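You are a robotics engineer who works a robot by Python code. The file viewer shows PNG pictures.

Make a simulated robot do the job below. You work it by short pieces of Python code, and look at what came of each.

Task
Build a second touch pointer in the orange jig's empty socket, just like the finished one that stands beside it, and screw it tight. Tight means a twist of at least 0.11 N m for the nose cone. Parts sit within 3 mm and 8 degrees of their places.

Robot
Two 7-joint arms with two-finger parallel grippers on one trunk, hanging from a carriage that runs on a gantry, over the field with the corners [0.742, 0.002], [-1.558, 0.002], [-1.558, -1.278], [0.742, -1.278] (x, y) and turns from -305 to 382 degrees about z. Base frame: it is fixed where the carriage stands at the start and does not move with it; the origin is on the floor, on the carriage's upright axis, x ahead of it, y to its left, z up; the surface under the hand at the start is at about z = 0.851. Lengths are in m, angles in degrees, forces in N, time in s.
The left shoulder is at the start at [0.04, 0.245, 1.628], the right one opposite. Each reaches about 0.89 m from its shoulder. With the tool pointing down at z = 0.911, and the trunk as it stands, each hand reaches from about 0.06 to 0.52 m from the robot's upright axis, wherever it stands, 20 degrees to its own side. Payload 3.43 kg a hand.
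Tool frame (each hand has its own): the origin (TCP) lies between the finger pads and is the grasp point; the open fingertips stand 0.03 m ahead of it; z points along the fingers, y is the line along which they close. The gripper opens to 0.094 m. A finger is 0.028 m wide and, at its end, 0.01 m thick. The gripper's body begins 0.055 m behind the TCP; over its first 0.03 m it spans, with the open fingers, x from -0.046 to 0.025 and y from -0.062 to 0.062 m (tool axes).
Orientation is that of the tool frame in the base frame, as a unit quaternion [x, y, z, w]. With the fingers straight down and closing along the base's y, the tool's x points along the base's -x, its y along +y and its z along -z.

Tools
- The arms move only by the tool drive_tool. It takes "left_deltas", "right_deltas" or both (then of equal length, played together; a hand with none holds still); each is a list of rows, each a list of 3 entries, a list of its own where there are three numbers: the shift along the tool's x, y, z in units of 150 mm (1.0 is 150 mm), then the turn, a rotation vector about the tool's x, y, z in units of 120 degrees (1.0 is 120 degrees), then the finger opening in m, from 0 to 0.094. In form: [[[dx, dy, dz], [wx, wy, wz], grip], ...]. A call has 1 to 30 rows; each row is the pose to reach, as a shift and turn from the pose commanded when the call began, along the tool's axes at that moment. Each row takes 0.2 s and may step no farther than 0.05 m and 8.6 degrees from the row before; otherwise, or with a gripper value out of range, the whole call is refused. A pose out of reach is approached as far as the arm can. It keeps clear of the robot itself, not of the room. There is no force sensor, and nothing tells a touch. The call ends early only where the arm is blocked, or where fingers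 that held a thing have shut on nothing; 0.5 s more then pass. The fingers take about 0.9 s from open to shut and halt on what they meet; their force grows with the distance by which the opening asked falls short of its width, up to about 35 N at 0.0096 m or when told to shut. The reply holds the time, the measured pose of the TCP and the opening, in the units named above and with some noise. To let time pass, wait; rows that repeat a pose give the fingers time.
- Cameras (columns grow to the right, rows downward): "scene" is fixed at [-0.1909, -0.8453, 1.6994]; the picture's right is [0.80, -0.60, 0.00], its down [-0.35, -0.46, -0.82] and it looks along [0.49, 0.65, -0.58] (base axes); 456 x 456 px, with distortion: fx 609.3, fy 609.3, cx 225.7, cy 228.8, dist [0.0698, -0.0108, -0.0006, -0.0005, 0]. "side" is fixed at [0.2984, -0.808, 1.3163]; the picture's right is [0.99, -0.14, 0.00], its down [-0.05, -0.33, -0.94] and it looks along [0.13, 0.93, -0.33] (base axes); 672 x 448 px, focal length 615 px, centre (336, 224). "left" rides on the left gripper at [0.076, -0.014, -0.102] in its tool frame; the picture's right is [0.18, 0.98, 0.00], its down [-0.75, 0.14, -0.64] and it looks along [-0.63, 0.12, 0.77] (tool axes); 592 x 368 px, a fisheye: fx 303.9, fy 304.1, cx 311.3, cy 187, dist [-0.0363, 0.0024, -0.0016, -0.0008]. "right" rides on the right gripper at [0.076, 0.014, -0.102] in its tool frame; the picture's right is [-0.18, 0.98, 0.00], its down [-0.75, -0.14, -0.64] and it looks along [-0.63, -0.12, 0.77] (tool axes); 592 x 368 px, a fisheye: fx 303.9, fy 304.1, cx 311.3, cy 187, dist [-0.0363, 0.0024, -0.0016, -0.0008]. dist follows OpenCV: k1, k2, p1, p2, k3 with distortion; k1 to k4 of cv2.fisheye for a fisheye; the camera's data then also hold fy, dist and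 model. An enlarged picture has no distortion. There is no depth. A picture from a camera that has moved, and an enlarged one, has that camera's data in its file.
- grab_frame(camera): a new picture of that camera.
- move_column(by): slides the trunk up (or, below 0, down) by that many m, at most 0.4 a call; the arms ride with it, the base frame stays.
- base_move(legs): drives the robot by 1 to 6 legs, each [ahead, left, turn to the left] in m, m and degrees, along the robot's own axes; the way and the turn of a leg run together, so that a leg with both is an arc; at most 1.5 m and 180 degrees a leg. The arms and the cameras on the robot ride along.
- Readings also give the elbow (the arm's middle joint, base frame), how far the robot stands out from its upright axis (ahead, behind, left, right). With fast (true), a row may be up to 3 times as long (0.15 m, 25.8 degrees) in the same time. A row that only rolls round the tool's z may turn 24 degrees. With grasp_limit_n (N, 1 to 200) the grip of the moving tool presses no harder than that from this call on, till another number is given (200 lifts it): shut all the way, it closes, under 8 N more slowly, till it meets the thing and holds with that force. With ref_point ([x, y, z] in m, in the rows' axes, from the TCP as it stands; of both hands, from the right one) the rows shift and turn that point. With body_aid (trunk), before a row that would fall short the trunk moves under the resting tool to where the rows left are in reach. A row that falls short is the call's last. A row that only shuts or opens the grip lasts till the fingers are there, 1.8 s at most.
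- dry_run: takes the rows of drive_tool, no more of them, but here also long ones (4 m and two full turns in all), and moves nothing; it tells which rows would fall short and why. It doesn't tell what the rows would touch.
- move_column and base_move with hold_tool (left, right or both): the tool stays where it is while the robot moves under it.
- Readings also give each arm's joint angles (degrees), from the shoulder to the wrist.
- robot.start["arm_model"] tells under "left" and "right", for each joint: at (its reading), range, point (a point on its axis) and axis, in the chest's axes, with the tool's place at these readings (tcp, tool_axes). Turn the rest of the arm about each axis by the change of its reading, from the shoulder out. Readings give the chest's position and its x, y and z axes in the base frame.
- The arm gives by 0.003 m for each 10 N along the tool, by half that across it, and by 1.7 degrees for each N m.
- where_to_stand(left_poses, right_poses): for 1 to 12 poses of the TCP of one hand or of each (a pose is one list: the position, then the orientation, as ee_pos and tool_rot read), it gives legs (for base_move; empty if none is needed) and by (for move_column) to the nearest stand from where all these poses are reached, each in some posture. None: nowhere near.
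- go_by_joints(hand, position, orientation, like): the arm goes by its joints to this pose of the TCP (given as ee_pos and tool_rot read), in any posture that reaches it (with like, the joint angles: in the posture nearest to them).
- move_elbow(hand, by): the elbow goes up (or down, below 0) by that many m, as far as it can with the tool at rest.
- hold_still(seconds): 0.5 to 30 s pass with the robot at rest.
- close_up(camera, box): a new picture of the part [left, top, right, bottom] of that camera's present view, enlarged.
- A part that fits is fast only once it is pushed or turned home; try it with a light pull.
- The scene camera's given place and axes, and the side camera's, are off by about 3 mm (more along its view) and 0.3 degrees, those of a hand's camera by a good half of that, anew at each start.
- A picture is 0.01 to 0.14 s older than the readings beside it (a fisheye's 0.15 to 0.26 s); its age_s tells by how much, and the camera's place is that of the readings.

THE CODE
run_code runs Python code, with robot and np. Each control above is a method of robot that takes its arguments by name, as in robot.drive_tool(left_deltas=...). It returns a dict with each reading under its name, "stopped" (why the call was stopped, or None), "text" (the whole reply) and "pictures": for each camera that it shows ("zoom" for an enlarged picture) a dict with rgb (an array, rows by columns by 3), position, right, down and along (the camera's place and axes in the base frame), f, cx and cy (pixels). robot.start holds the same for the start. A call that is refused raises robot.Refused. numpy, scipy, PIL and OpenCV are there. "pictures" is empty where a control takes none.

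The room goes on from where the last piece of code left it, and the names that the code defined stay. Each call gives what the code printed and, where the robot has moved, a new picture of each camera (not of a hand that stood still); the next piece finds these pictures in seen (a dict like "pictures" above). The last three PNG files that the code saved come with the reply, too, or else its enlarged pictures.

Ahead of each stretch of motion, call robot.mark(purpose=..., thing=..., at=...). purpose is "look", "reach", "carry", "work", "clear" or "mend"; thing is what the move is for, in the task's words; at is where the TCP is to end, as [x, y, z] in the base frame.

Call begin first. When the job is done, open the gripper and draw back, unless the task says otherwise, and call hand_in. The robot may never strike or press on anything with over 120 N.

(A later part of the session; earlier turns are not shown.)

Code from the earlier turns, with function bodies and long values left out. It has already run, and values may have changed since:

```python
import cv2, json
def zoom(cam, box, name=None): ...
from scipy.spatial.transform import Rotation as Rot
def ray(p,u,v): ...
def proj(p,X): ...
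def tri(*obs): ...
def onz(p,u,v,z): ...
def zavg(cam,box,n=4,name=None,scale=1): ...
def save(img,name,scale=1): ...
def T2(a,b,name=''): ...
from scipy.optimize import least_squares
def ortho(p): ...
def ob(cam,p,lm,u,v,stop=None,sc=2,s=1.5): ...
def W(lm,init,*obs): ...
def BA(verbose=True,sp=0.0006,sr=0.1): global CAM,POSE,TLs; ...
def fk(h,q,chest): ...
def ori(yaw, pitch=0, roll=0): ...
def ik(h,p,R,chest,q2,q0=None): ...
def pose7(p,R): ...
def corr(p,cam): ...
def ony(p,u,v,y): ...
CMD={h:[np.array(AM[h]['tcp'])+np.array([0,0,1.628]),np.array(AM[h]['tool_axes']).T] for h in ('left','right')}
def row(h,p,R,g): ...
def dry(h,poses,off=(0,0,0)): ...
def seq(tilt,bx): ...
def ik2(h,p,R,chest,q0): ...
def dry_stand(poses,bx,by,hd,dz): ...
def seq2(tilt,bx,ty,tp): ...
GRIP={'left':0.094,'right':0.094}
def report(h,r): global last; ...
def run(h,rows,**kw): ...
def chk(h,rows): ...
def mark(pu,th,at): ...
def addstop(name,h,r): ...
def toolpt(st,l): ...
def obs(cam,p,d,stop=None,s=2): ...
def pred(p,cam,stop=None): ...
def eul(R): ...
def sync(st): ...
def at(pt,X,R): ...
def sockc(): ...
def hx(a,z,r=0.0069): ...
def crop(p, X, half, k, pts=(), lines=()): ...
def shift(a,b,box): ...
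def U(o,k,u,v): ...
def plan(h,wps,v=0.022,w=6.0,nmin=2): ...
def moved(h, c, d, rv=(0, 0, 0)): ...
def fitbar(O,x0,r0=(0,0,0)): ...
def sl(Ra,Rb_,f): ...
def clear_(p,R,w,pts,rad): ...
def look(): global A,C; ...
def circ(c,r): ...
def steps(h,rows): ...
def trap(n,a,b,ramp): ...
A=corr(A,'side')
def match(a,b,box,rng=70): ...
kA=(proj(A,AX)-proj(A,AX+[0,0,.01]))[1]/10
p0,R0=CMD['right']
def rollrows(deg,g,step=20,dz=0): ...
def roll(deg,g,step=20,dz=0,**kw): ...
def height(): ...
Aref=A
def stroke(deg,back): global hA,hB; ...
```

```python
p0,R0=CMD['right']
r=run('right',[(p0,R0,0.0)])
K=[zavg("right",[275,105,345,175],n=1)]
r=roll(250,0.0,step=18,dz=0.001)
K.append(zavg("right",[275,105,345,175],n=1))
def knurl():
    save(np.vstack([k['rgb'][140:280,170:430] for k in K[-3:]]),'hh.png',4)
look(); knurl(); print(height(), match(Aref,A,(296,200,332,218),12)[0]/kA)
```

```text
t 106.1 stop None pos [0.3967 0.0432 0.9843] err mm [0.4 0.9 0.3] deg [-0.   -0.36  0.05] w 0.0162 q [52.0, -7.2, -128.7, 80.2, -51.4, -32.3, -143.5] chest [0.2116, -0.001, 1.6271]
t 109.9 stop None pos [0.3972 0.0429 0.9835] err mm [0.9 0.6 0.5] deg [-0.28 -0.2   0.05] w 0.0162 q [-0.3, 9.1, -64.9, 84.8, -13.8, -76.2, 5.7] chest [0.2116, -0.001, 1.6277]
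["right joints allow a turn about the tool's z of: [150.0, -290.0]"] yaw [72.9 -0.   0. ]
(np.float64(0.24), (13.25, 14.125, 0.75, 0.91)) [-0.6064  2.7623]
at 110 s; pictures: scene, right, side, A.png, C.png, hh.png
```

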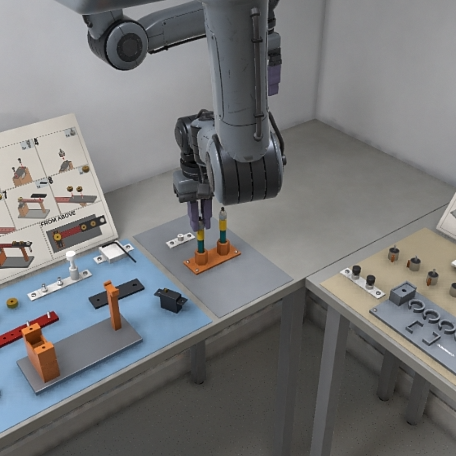

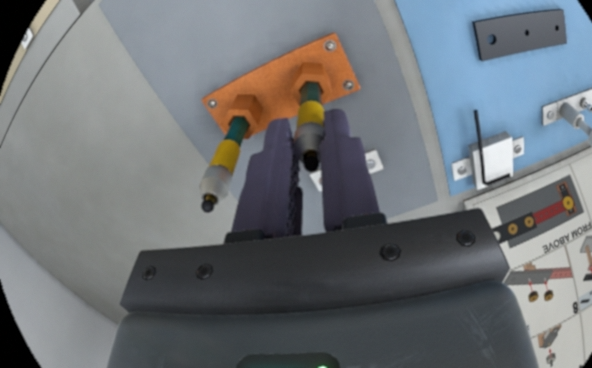

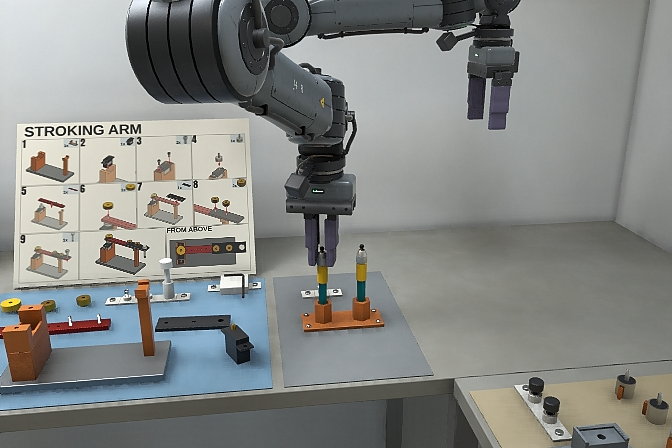

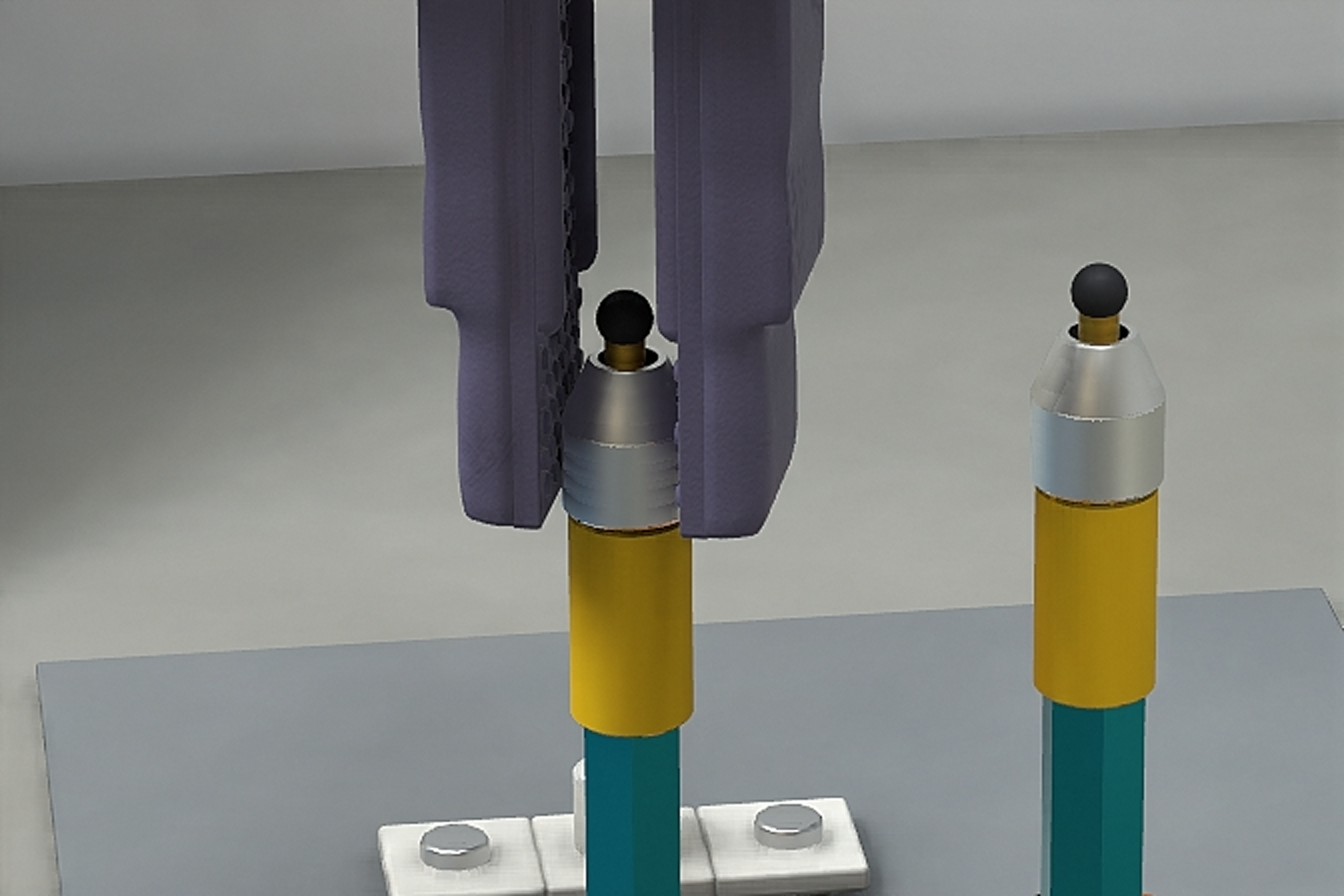

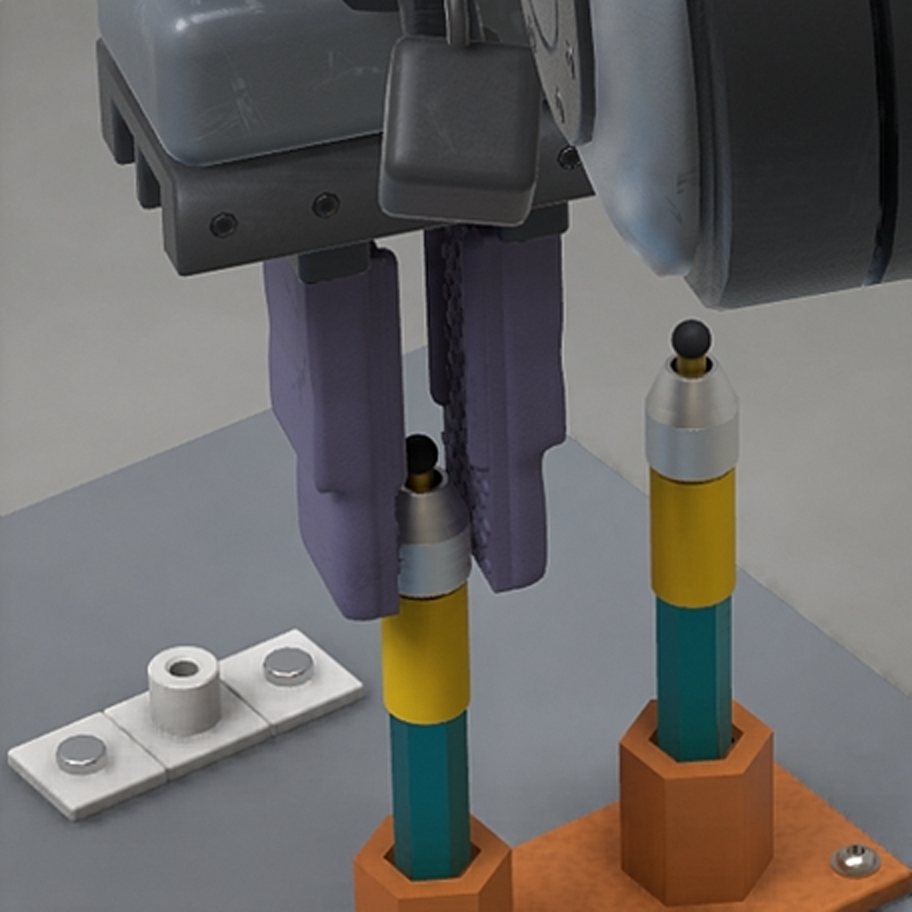

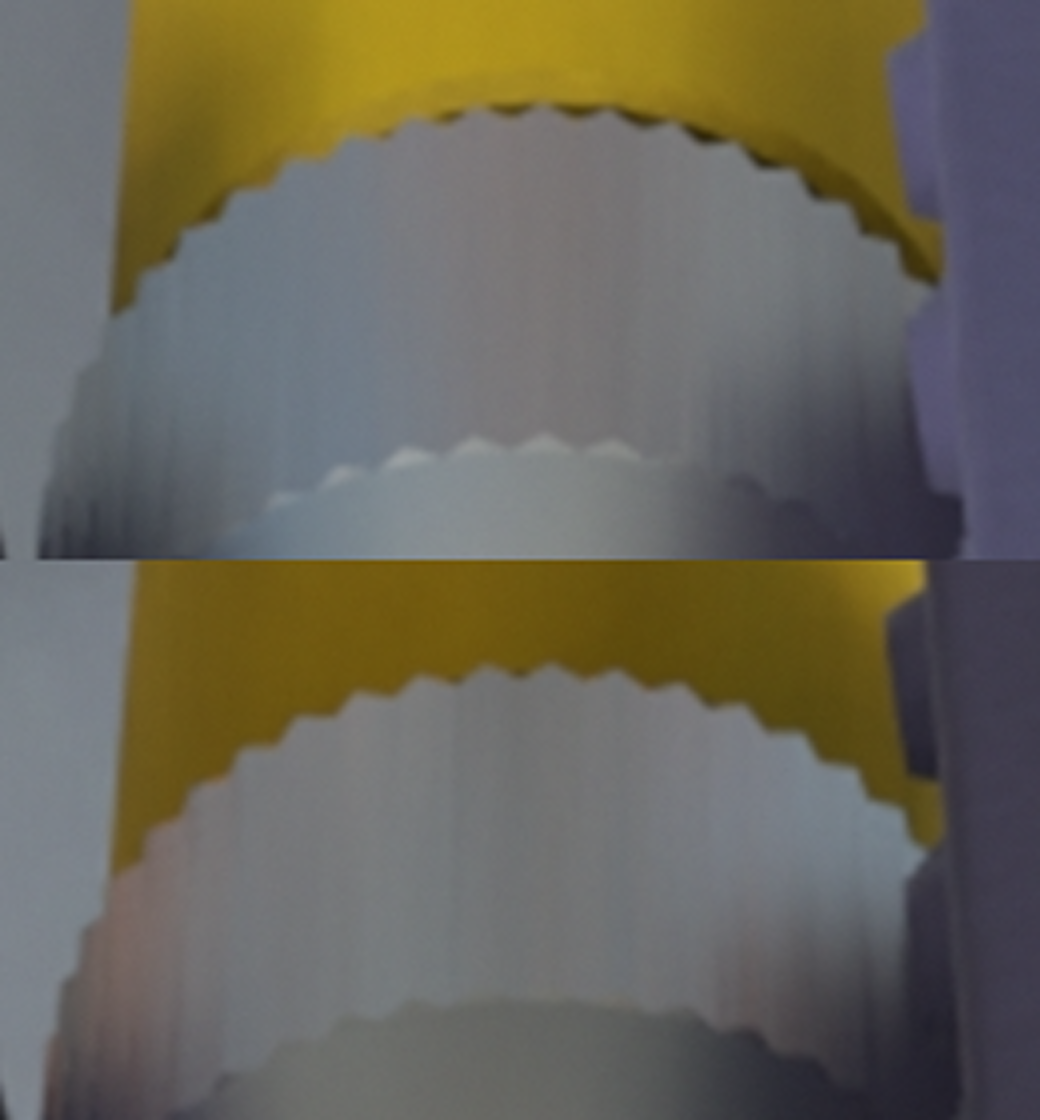

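```python
r=roll(64,0.0,step=9,dz=0.0002)
K.append(zavg("right",[275,105,345,175],n=1)); look(); knurl()
```

```text
t 112.5 stop None pos [0.3971 0.0429 0.9834] err mm [0.8 0.6 0.6] deg [ 0.04 -0.46  0.19] w 0.0162 q [-7.3, 5.5, -62.1, 84.7, 17.3, -75.7, 36.3] chest [0.2116, -0.0009, 1.6276]
["right joints allow a turn about the tool's z of: [80.0, -360.0]"] yaw [ 8.9 -0.   0. ]
at 113 s; pictures: scene, right, side, A.png, C.png, hh.png
```

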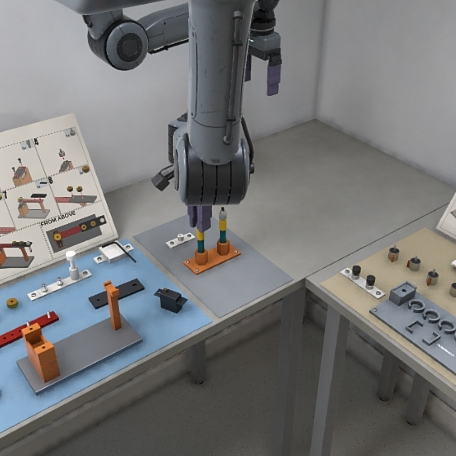

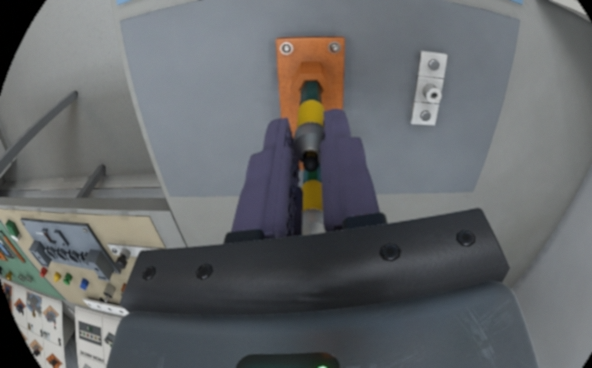

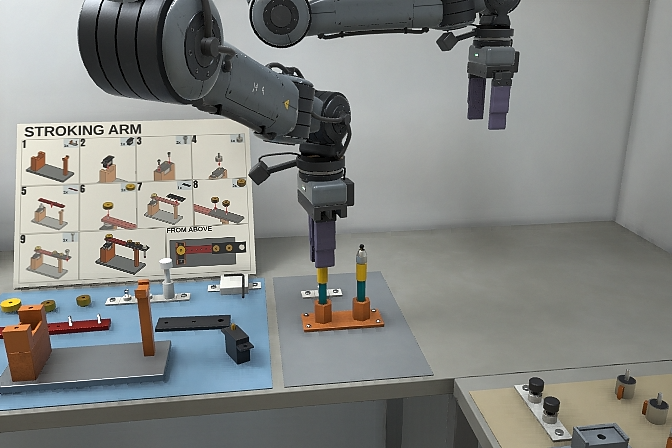

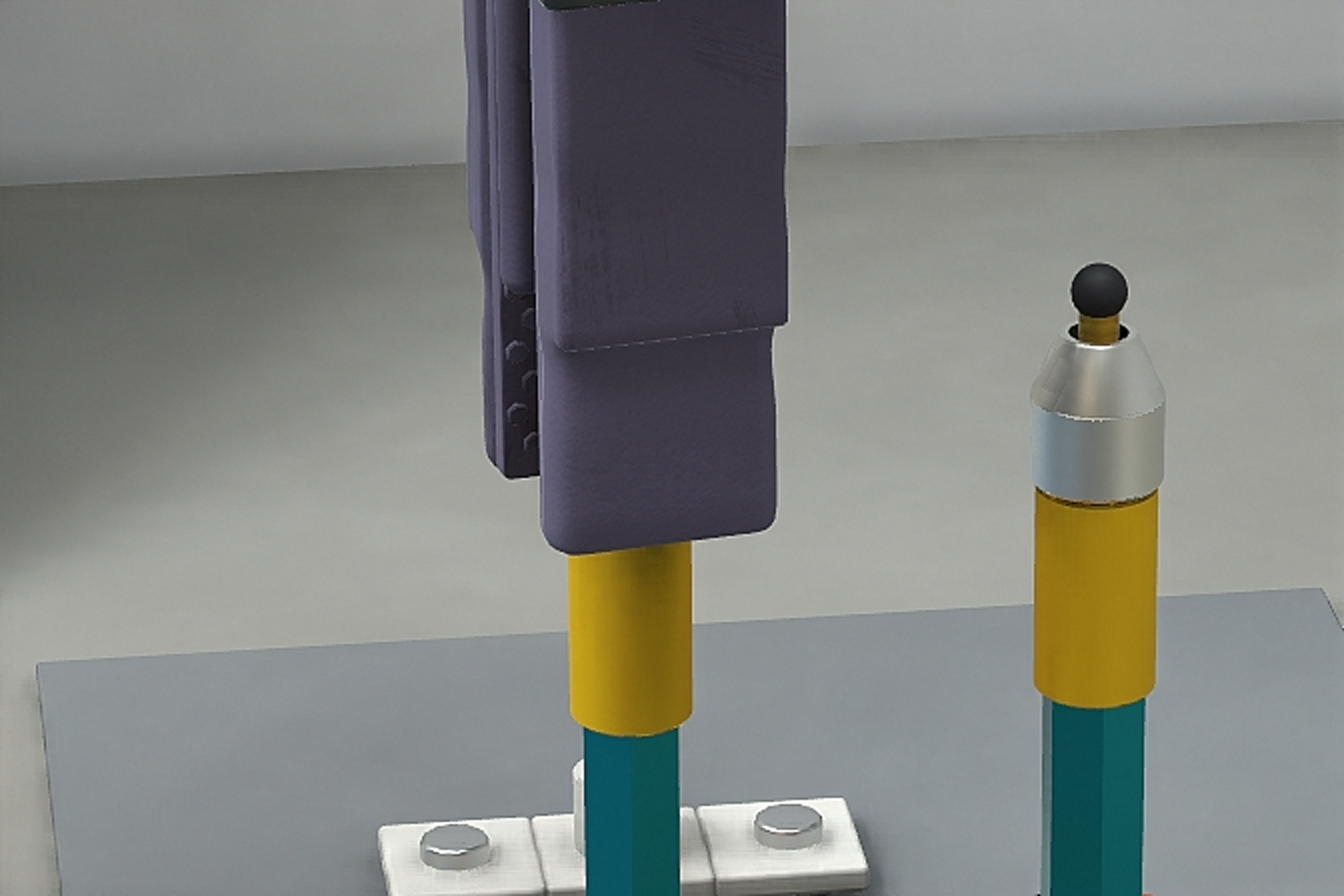

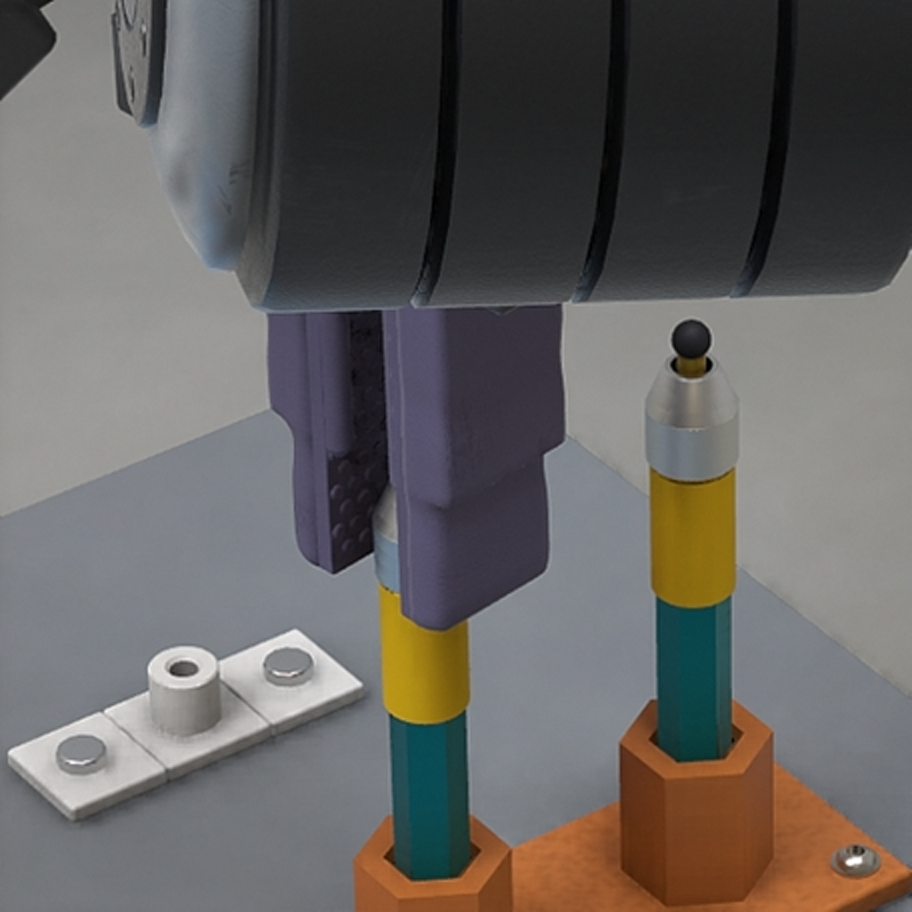

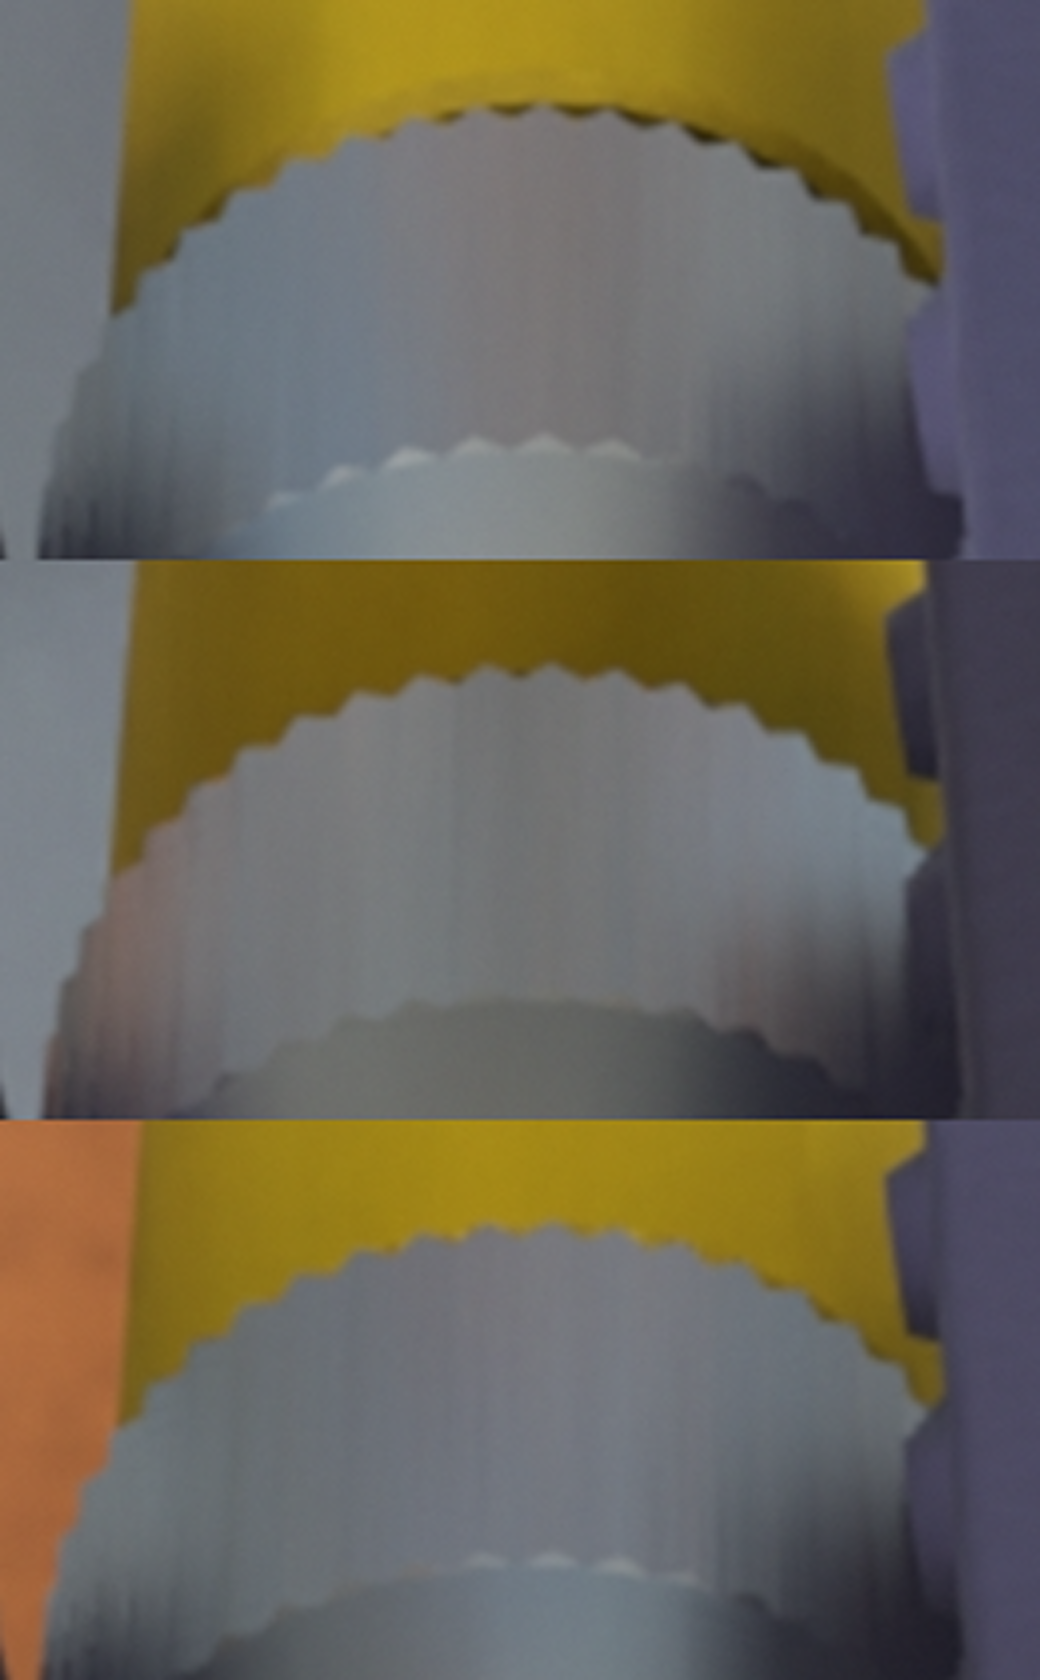

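```python
r=roll(56.25,0.0,step=9,dz=0.0001)
K.append(zavg("right",[275,105,345,175],n=1)); look(); knurl()
```

```text
t 114.9 stop None pos [0.3971 0.0431 0.9832] err mm [0.8 0.8 0.5] deg [-0.14 -0.31  0.1 ] w 0.0162 q [-13.5, -2.5, -56.1, 81.4, 42.9, -70.9, 61.3] chest [0.2116, -0.001, 1.6276]
["right joints allow a turn about the tool's z of: [30.0, -360.0]"] yaw [-47.4  -0.    0. ]
at 115 s; pictures: scene, right, side, A.png, C.png, hh.png
```

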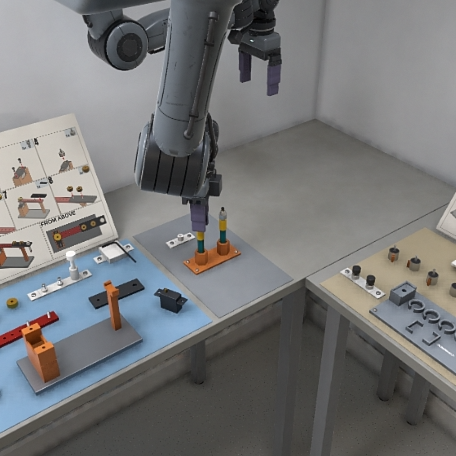

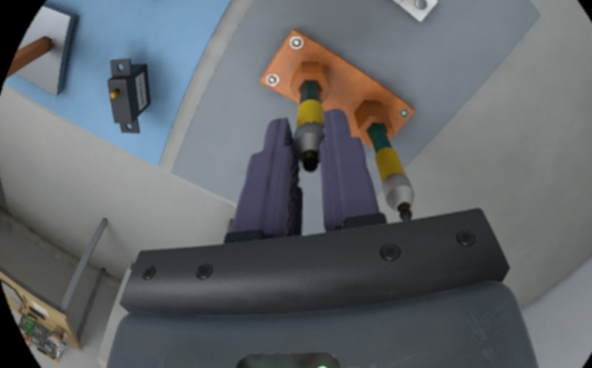

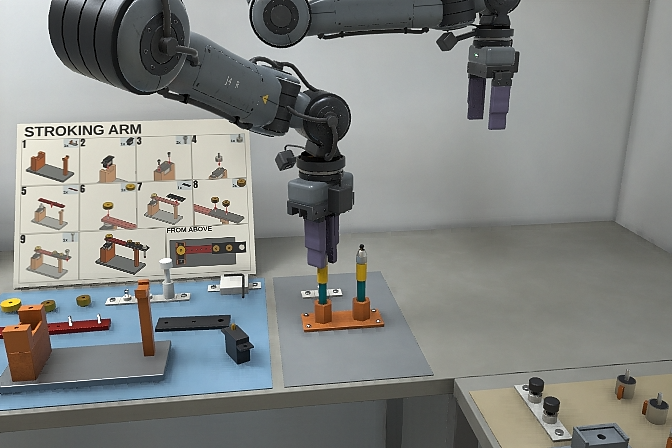

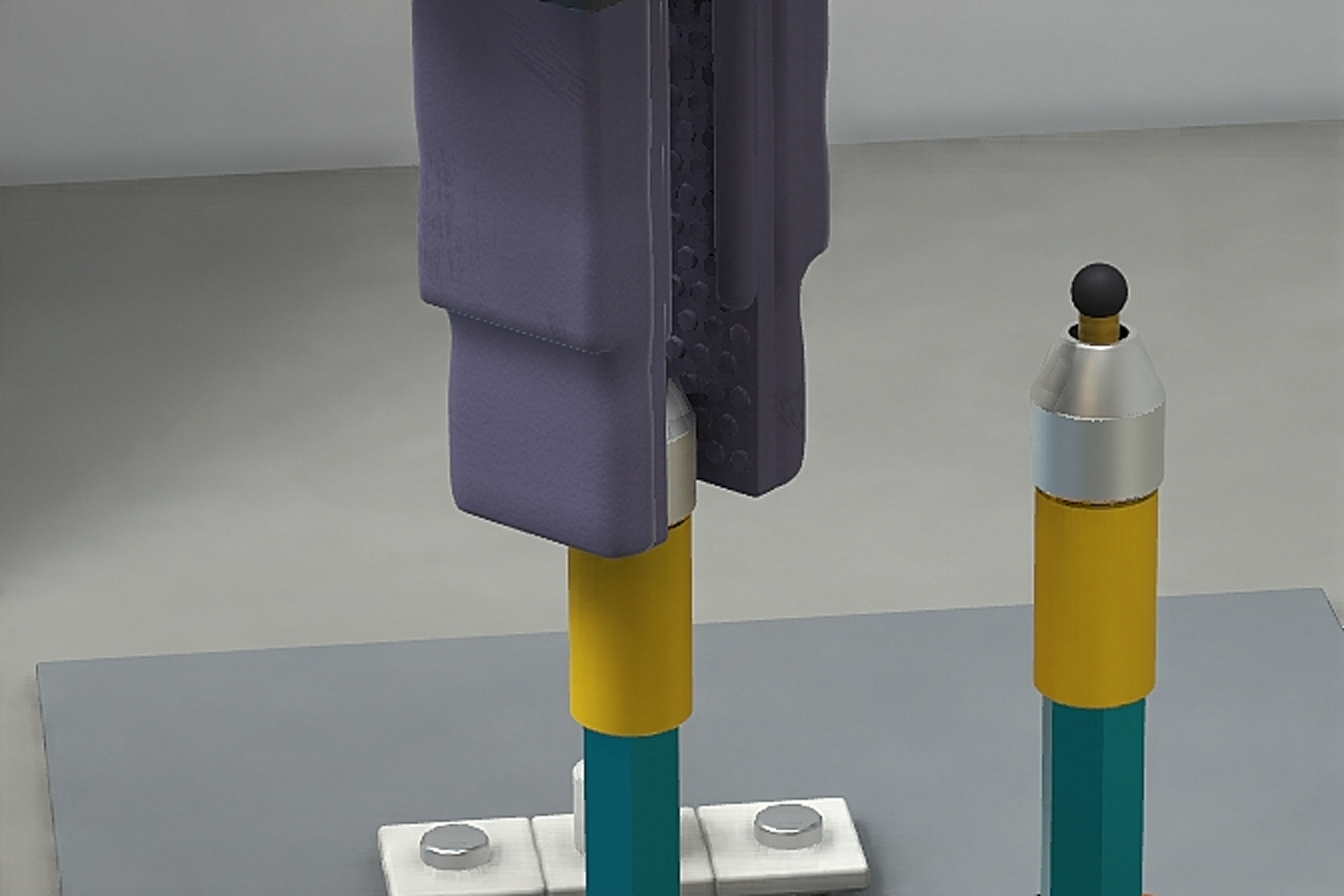

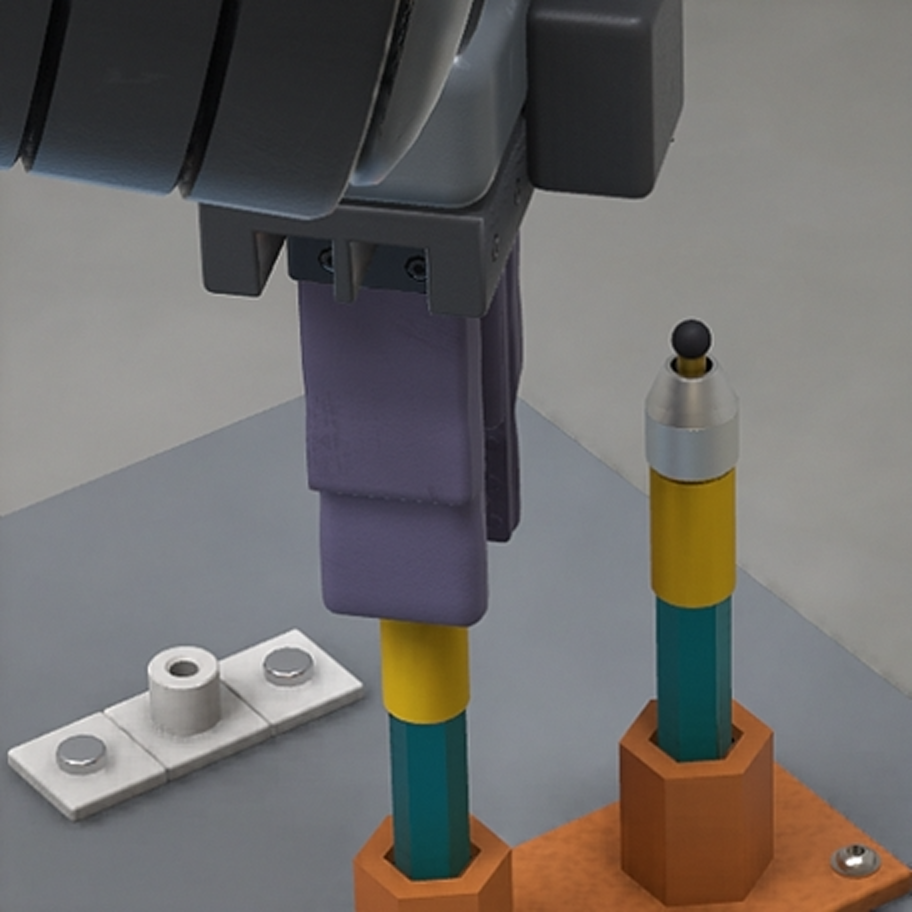

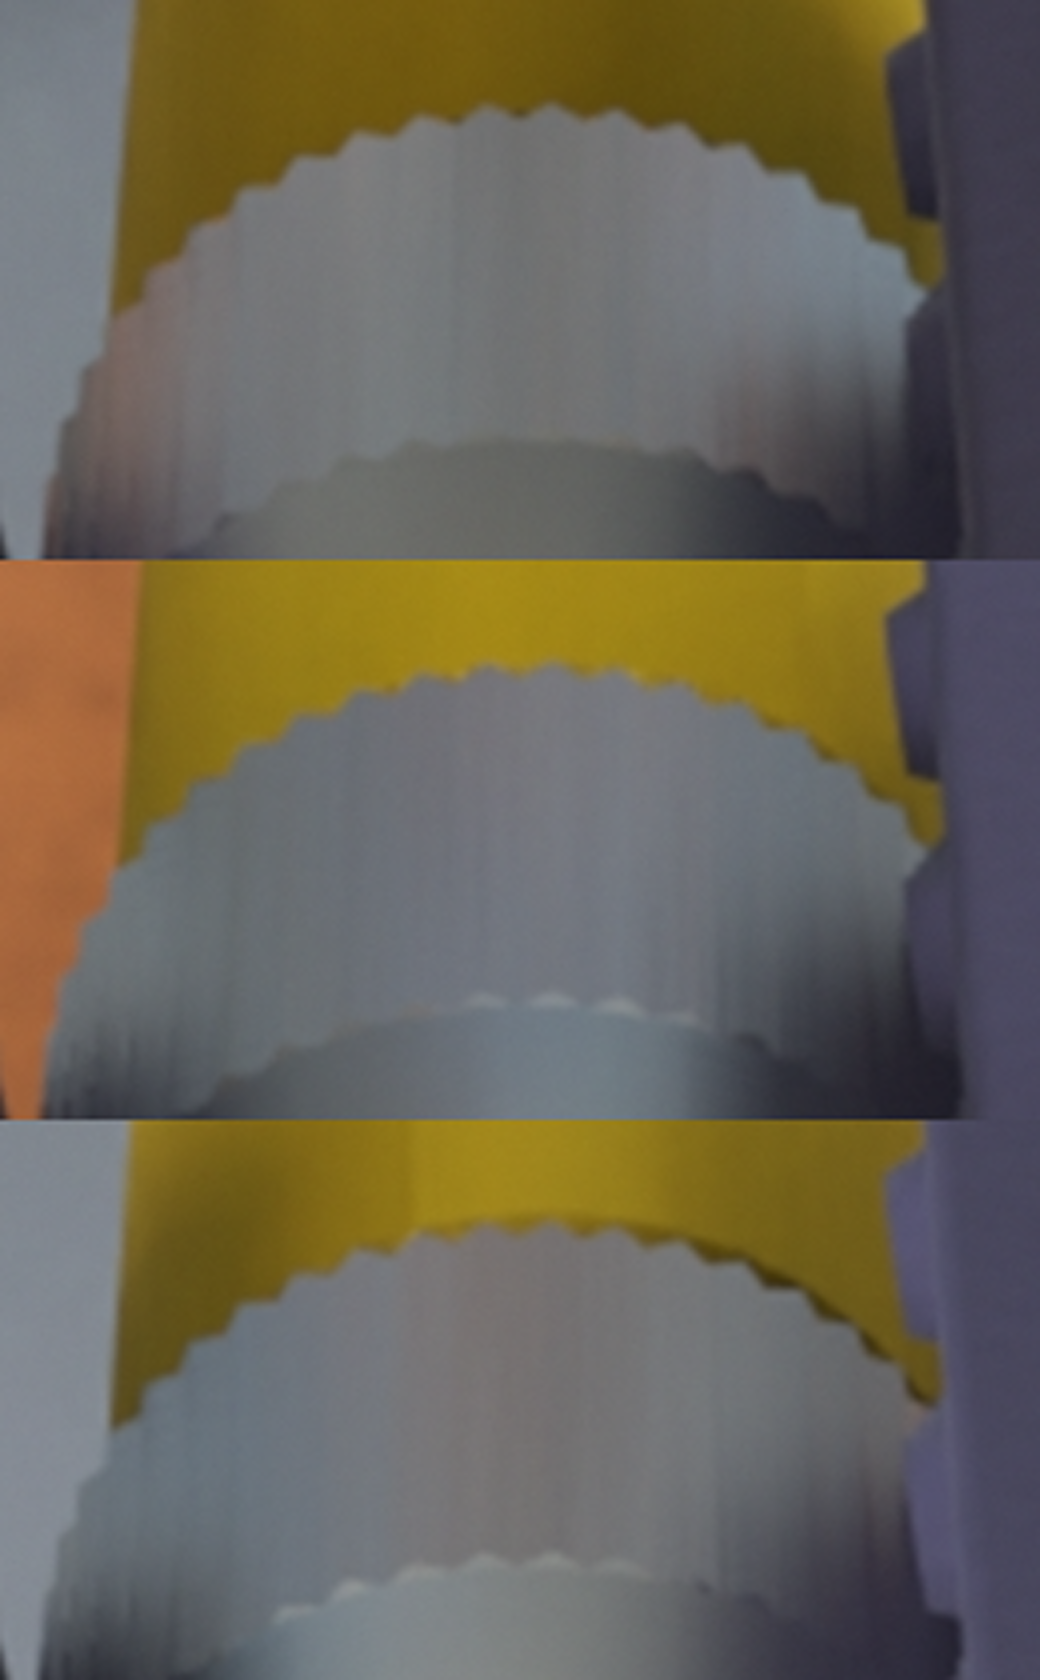

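```python
r=roll(26.25,0.0,step=9)
if r is not None: K.append(zavg("right",[275,105,345,175],n=1))
look(); knurl()
```

```text
t 116.6 stop None pos [0.3971 0.0428 0.9831] err mm [0.8 0.5 0.4] deg [ 0.14 -0.39  0.05] w 0.0162 q [-17.2, -7.6, -50.4, 80.2, 50.6, -66.2, 73.9] chest [0.2116, -0.001, 1.6275]
["right joints allow a turn about the tool's z of: [0.0, -360.0]"] yaw [-73.6  -0.    0. ]
at 117 s; pictures: scene, right, side, A.png, C.png, hh.png
```

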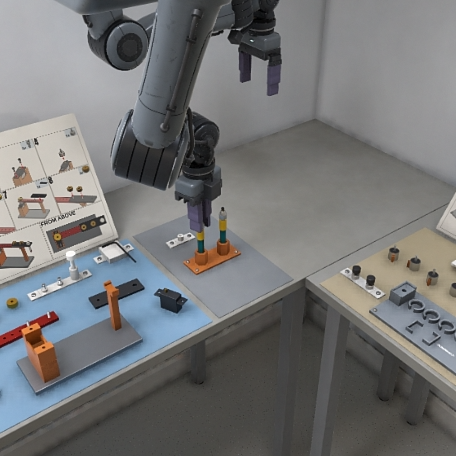

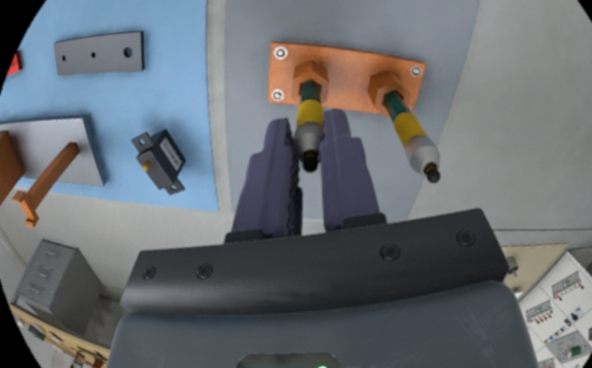

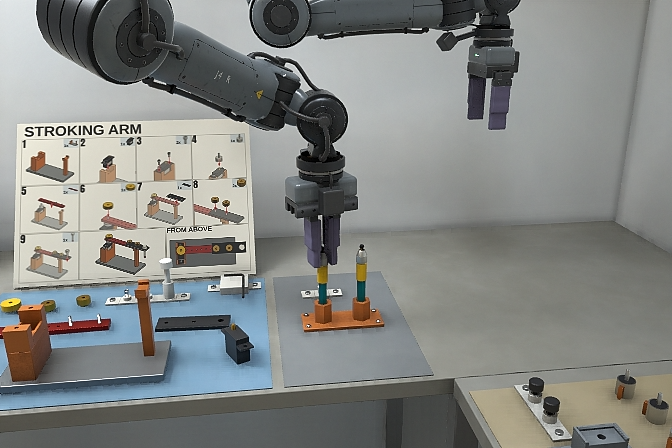

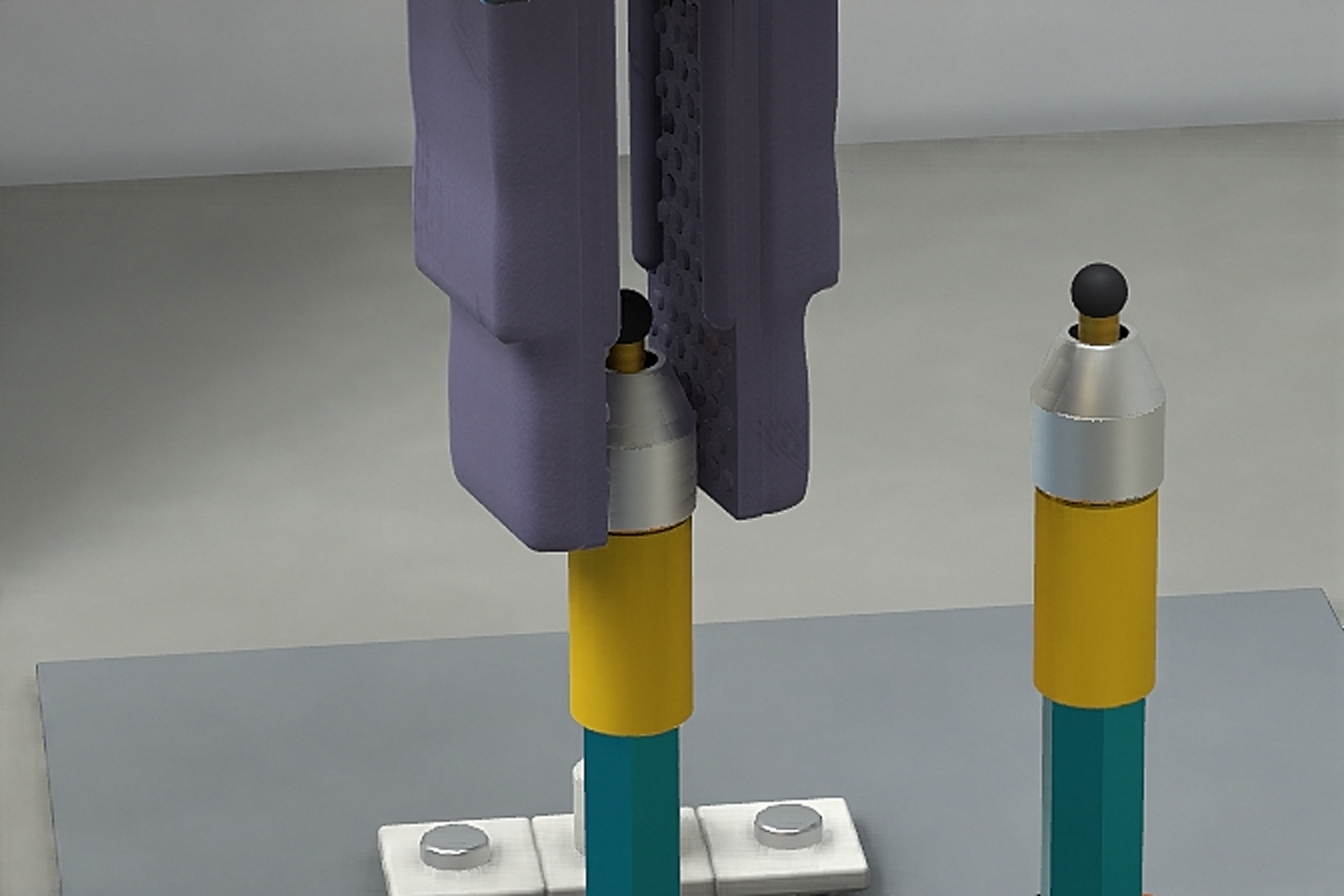

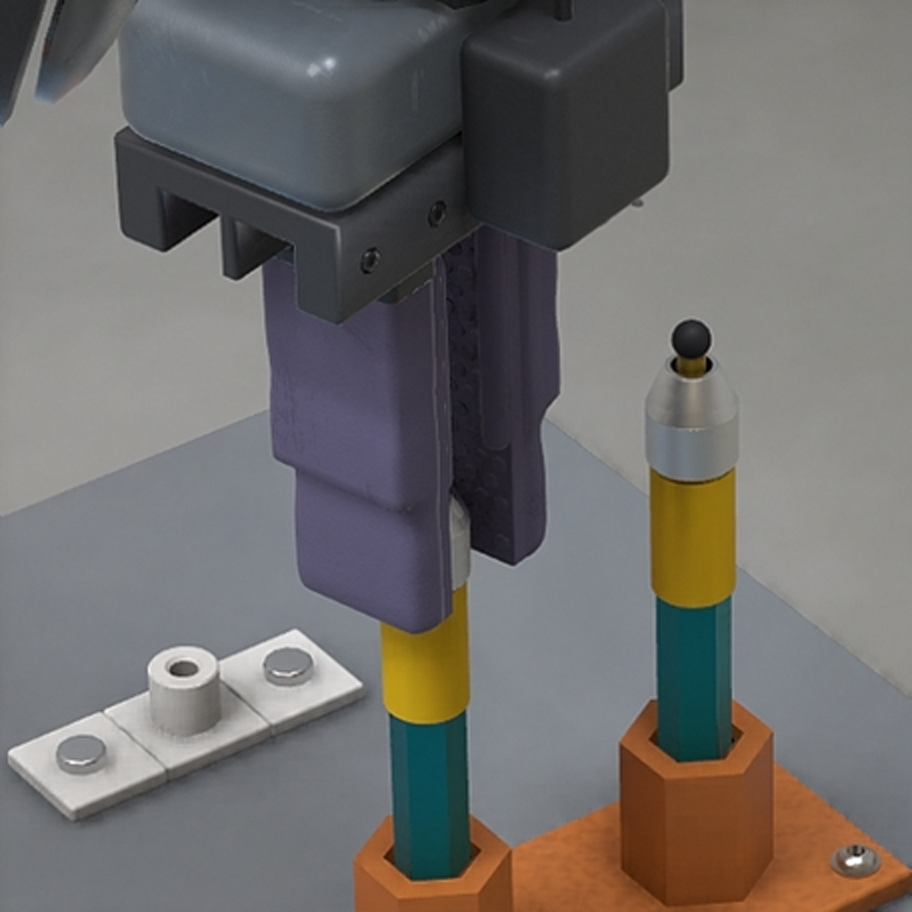

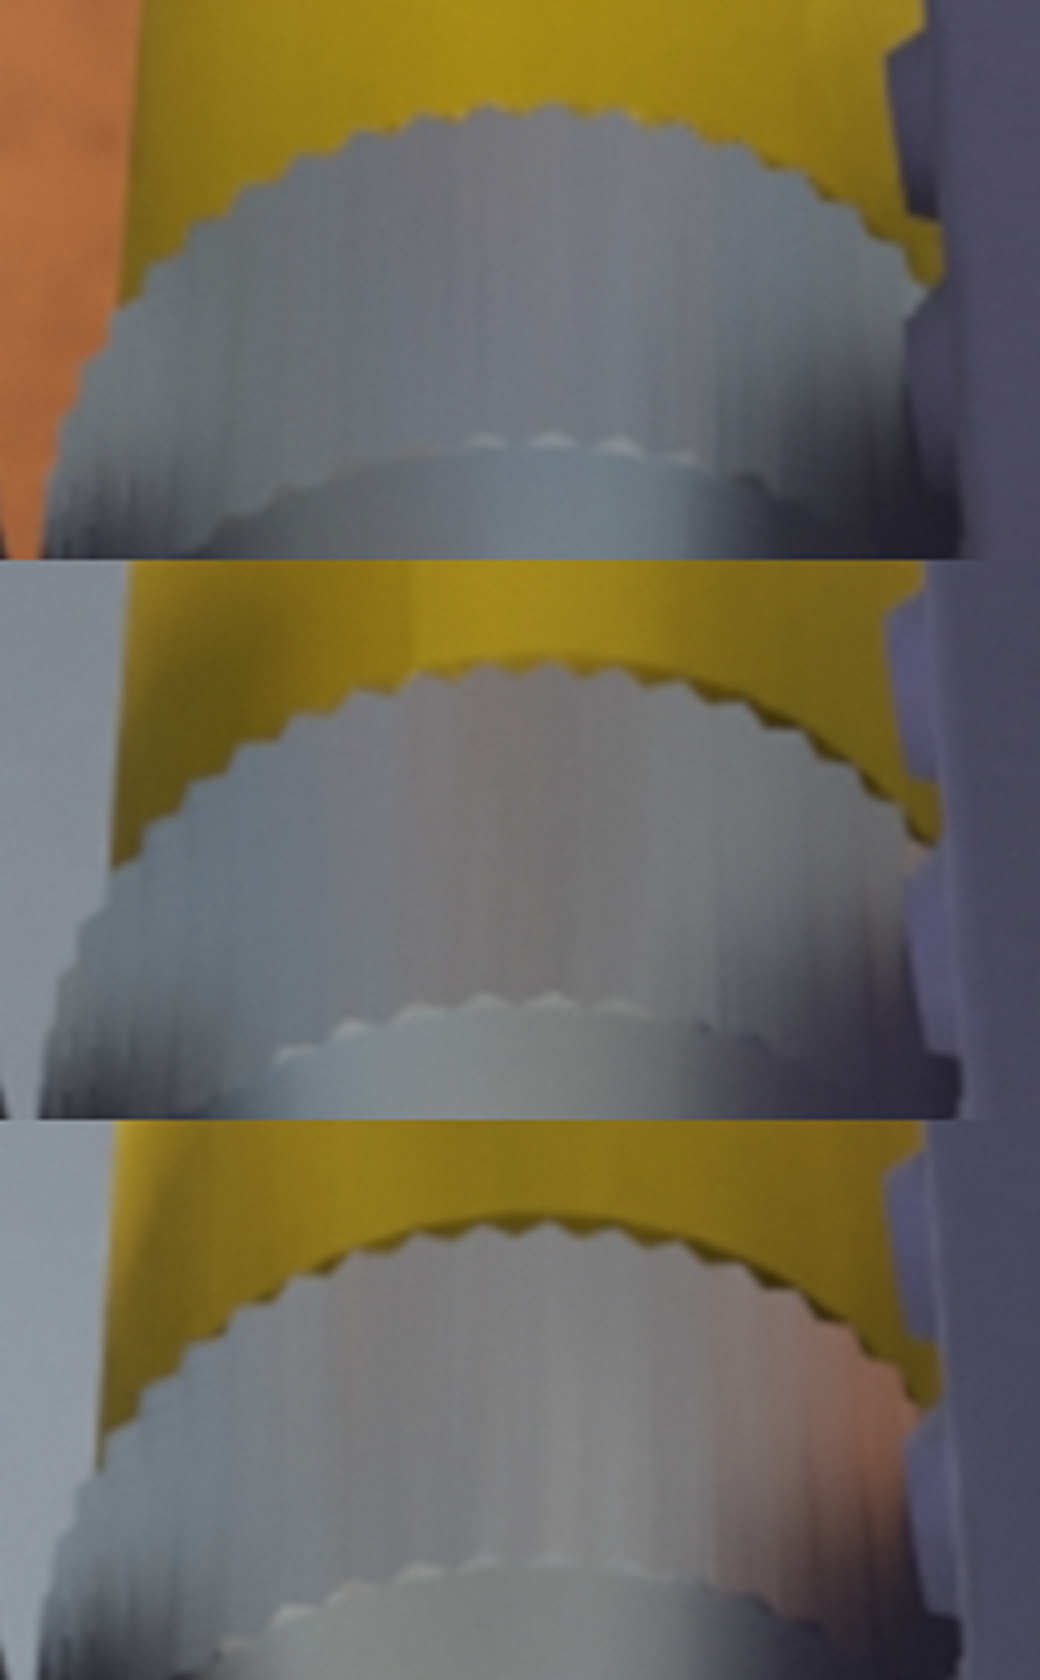

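```python
def phase(k):
    # lower rim of the cone in the tool frame: centre and knurl phase
    o,R=CAM['right']; q=dict(k); q.update(position=o,right=R[:,0],down=R[:,1],along=R[:,2])
    im=cv2.GaussianBlur(k['rgb'][...,2].astype(np.float32),(0,0),0.8); P=[]
    for u in range(215,385):
        col=im[150:225,u]; g=np.gradient(col); j=int(np.argmax(g[1:-1]))+1; dj=0.5*(g[j-1]-g[j+1])/(g[j-1]-2*g[j]+g[j+1])
        P.append(onz(q,u+.5,150+j+dj+.5,0.0317)[:2]*1000)
    P=np.array(P)
    s=least_squares(lambda c:np.linalg.norm(P-c,axis=1)-8.62,[0,0]); d=P-s.x; th=np.arctan2(d[:,1],d[:,0]); rr=np.linalg.norm(d,axis=1); rr=rr-np.polyval(np.polyfit(th,rr,2),th)
    N=max(range(36,64),key=lambda n:abs((rr*np.exp(1j*n*th)).sum()))
    return s.x.round(3),N,round(float(np.degrees(np.angle((rr*np.exp(1j*48*th)).sum()))/48),2)
for k in K: print(phase(k))
def wide(): return zavg("right",[130,0,490,240],n=2)
def handshift(a,b):
    o,Rm=CAM['right']; p,R=CMD['right']; q=dict(a); Rc_=R@Rm; q.update(position=p+R@o,right=Rc_[:,0],down=Rc_[:,1],along=Rc_[:,2])
    g=lambda k:cv2.cvtColor(k['rgb'],cv2.COLOR_RGB2GRAY)
    pts=cv2.goodFeaturesToTrack(g(a),300,0.03,6); pts=np.array([x for x in pts if x[0,1]<a['cy']+20 and abs(x[0,0]-a['cx'])>0.36*a['f']])
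    p2,st,_=cv2.calcOpticalFlowPyrLK(g(a),g(b),pts,None,winSize=(13,13)); ok=(st[:,0]==1)&(np.linalg.norm(p2-pts,axis=2)[:,0]<6)
    X=np.array([onz(q,*x[0],0.86) for x in pts[ok]]); U2=p2[ok][:,0]
    def f(x):
        Q=Rot.from_rotvec(x[3:]).as_matrix(); Rc2=Q@Rc_; q2=dict(q); q2.update(position=p+x[:3]+Q@R@o,right=Rc2[:,0],down=Rc2[:,1],along=Rc2[:,2]); return (proj(q2,X)-U2).ravel()
    s=least_squares(f,np.zeros(6),loss='soft_l1',f_scale=0.1,x_scale=1e-3); return len(X),(s.x[:3]*1000).round(2),np.degrees(s.x[3:]).round(3),np.median(abs(s.fun)).round(3)
w0=wide(); A1=A
p0,R0=CMD['right']
r=run('right',[(p0,R0,0.028)])
w1=wide(); k=zavg("right",[275,105,345,175],n=1); print('open',phase(k)); print(handshift(w0,w1))
save(np.hstack([w0['rgb'],w1['rgb']]),'w.png')
```

```text
(array([-0.517,  0.06 ]), 49, -2.99)
(array([-0.519,  0.113]), 49, -2.31)
(array([-0.46 ,  0.106]), 49, -2.13)
(array([-0.457,  0.086]), 49, -2.15)
(array([-0.478,  0.056]), 49, -2.29)
t 117.4 stop None pos [0.3969 0.0426 0.983 ] err mm [0.6 0.3 0.3] deg [ 0.21 -0.3   0.05] w 0.0281 q [-17.2, -7.6, -50.4, 80.2, 50.6, -66.1, 73.9] chest [0.2116, -0.001, 1.6275]
open (array([-0.103,  0.584]), 49, -2.86)
(42, array([-0.38, -0.26,  0.24]), array([-0.007, -0.145, -0.54 ]), np.float64(0.229))
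at 117 s; pictures: scene, right, side, w.png
```

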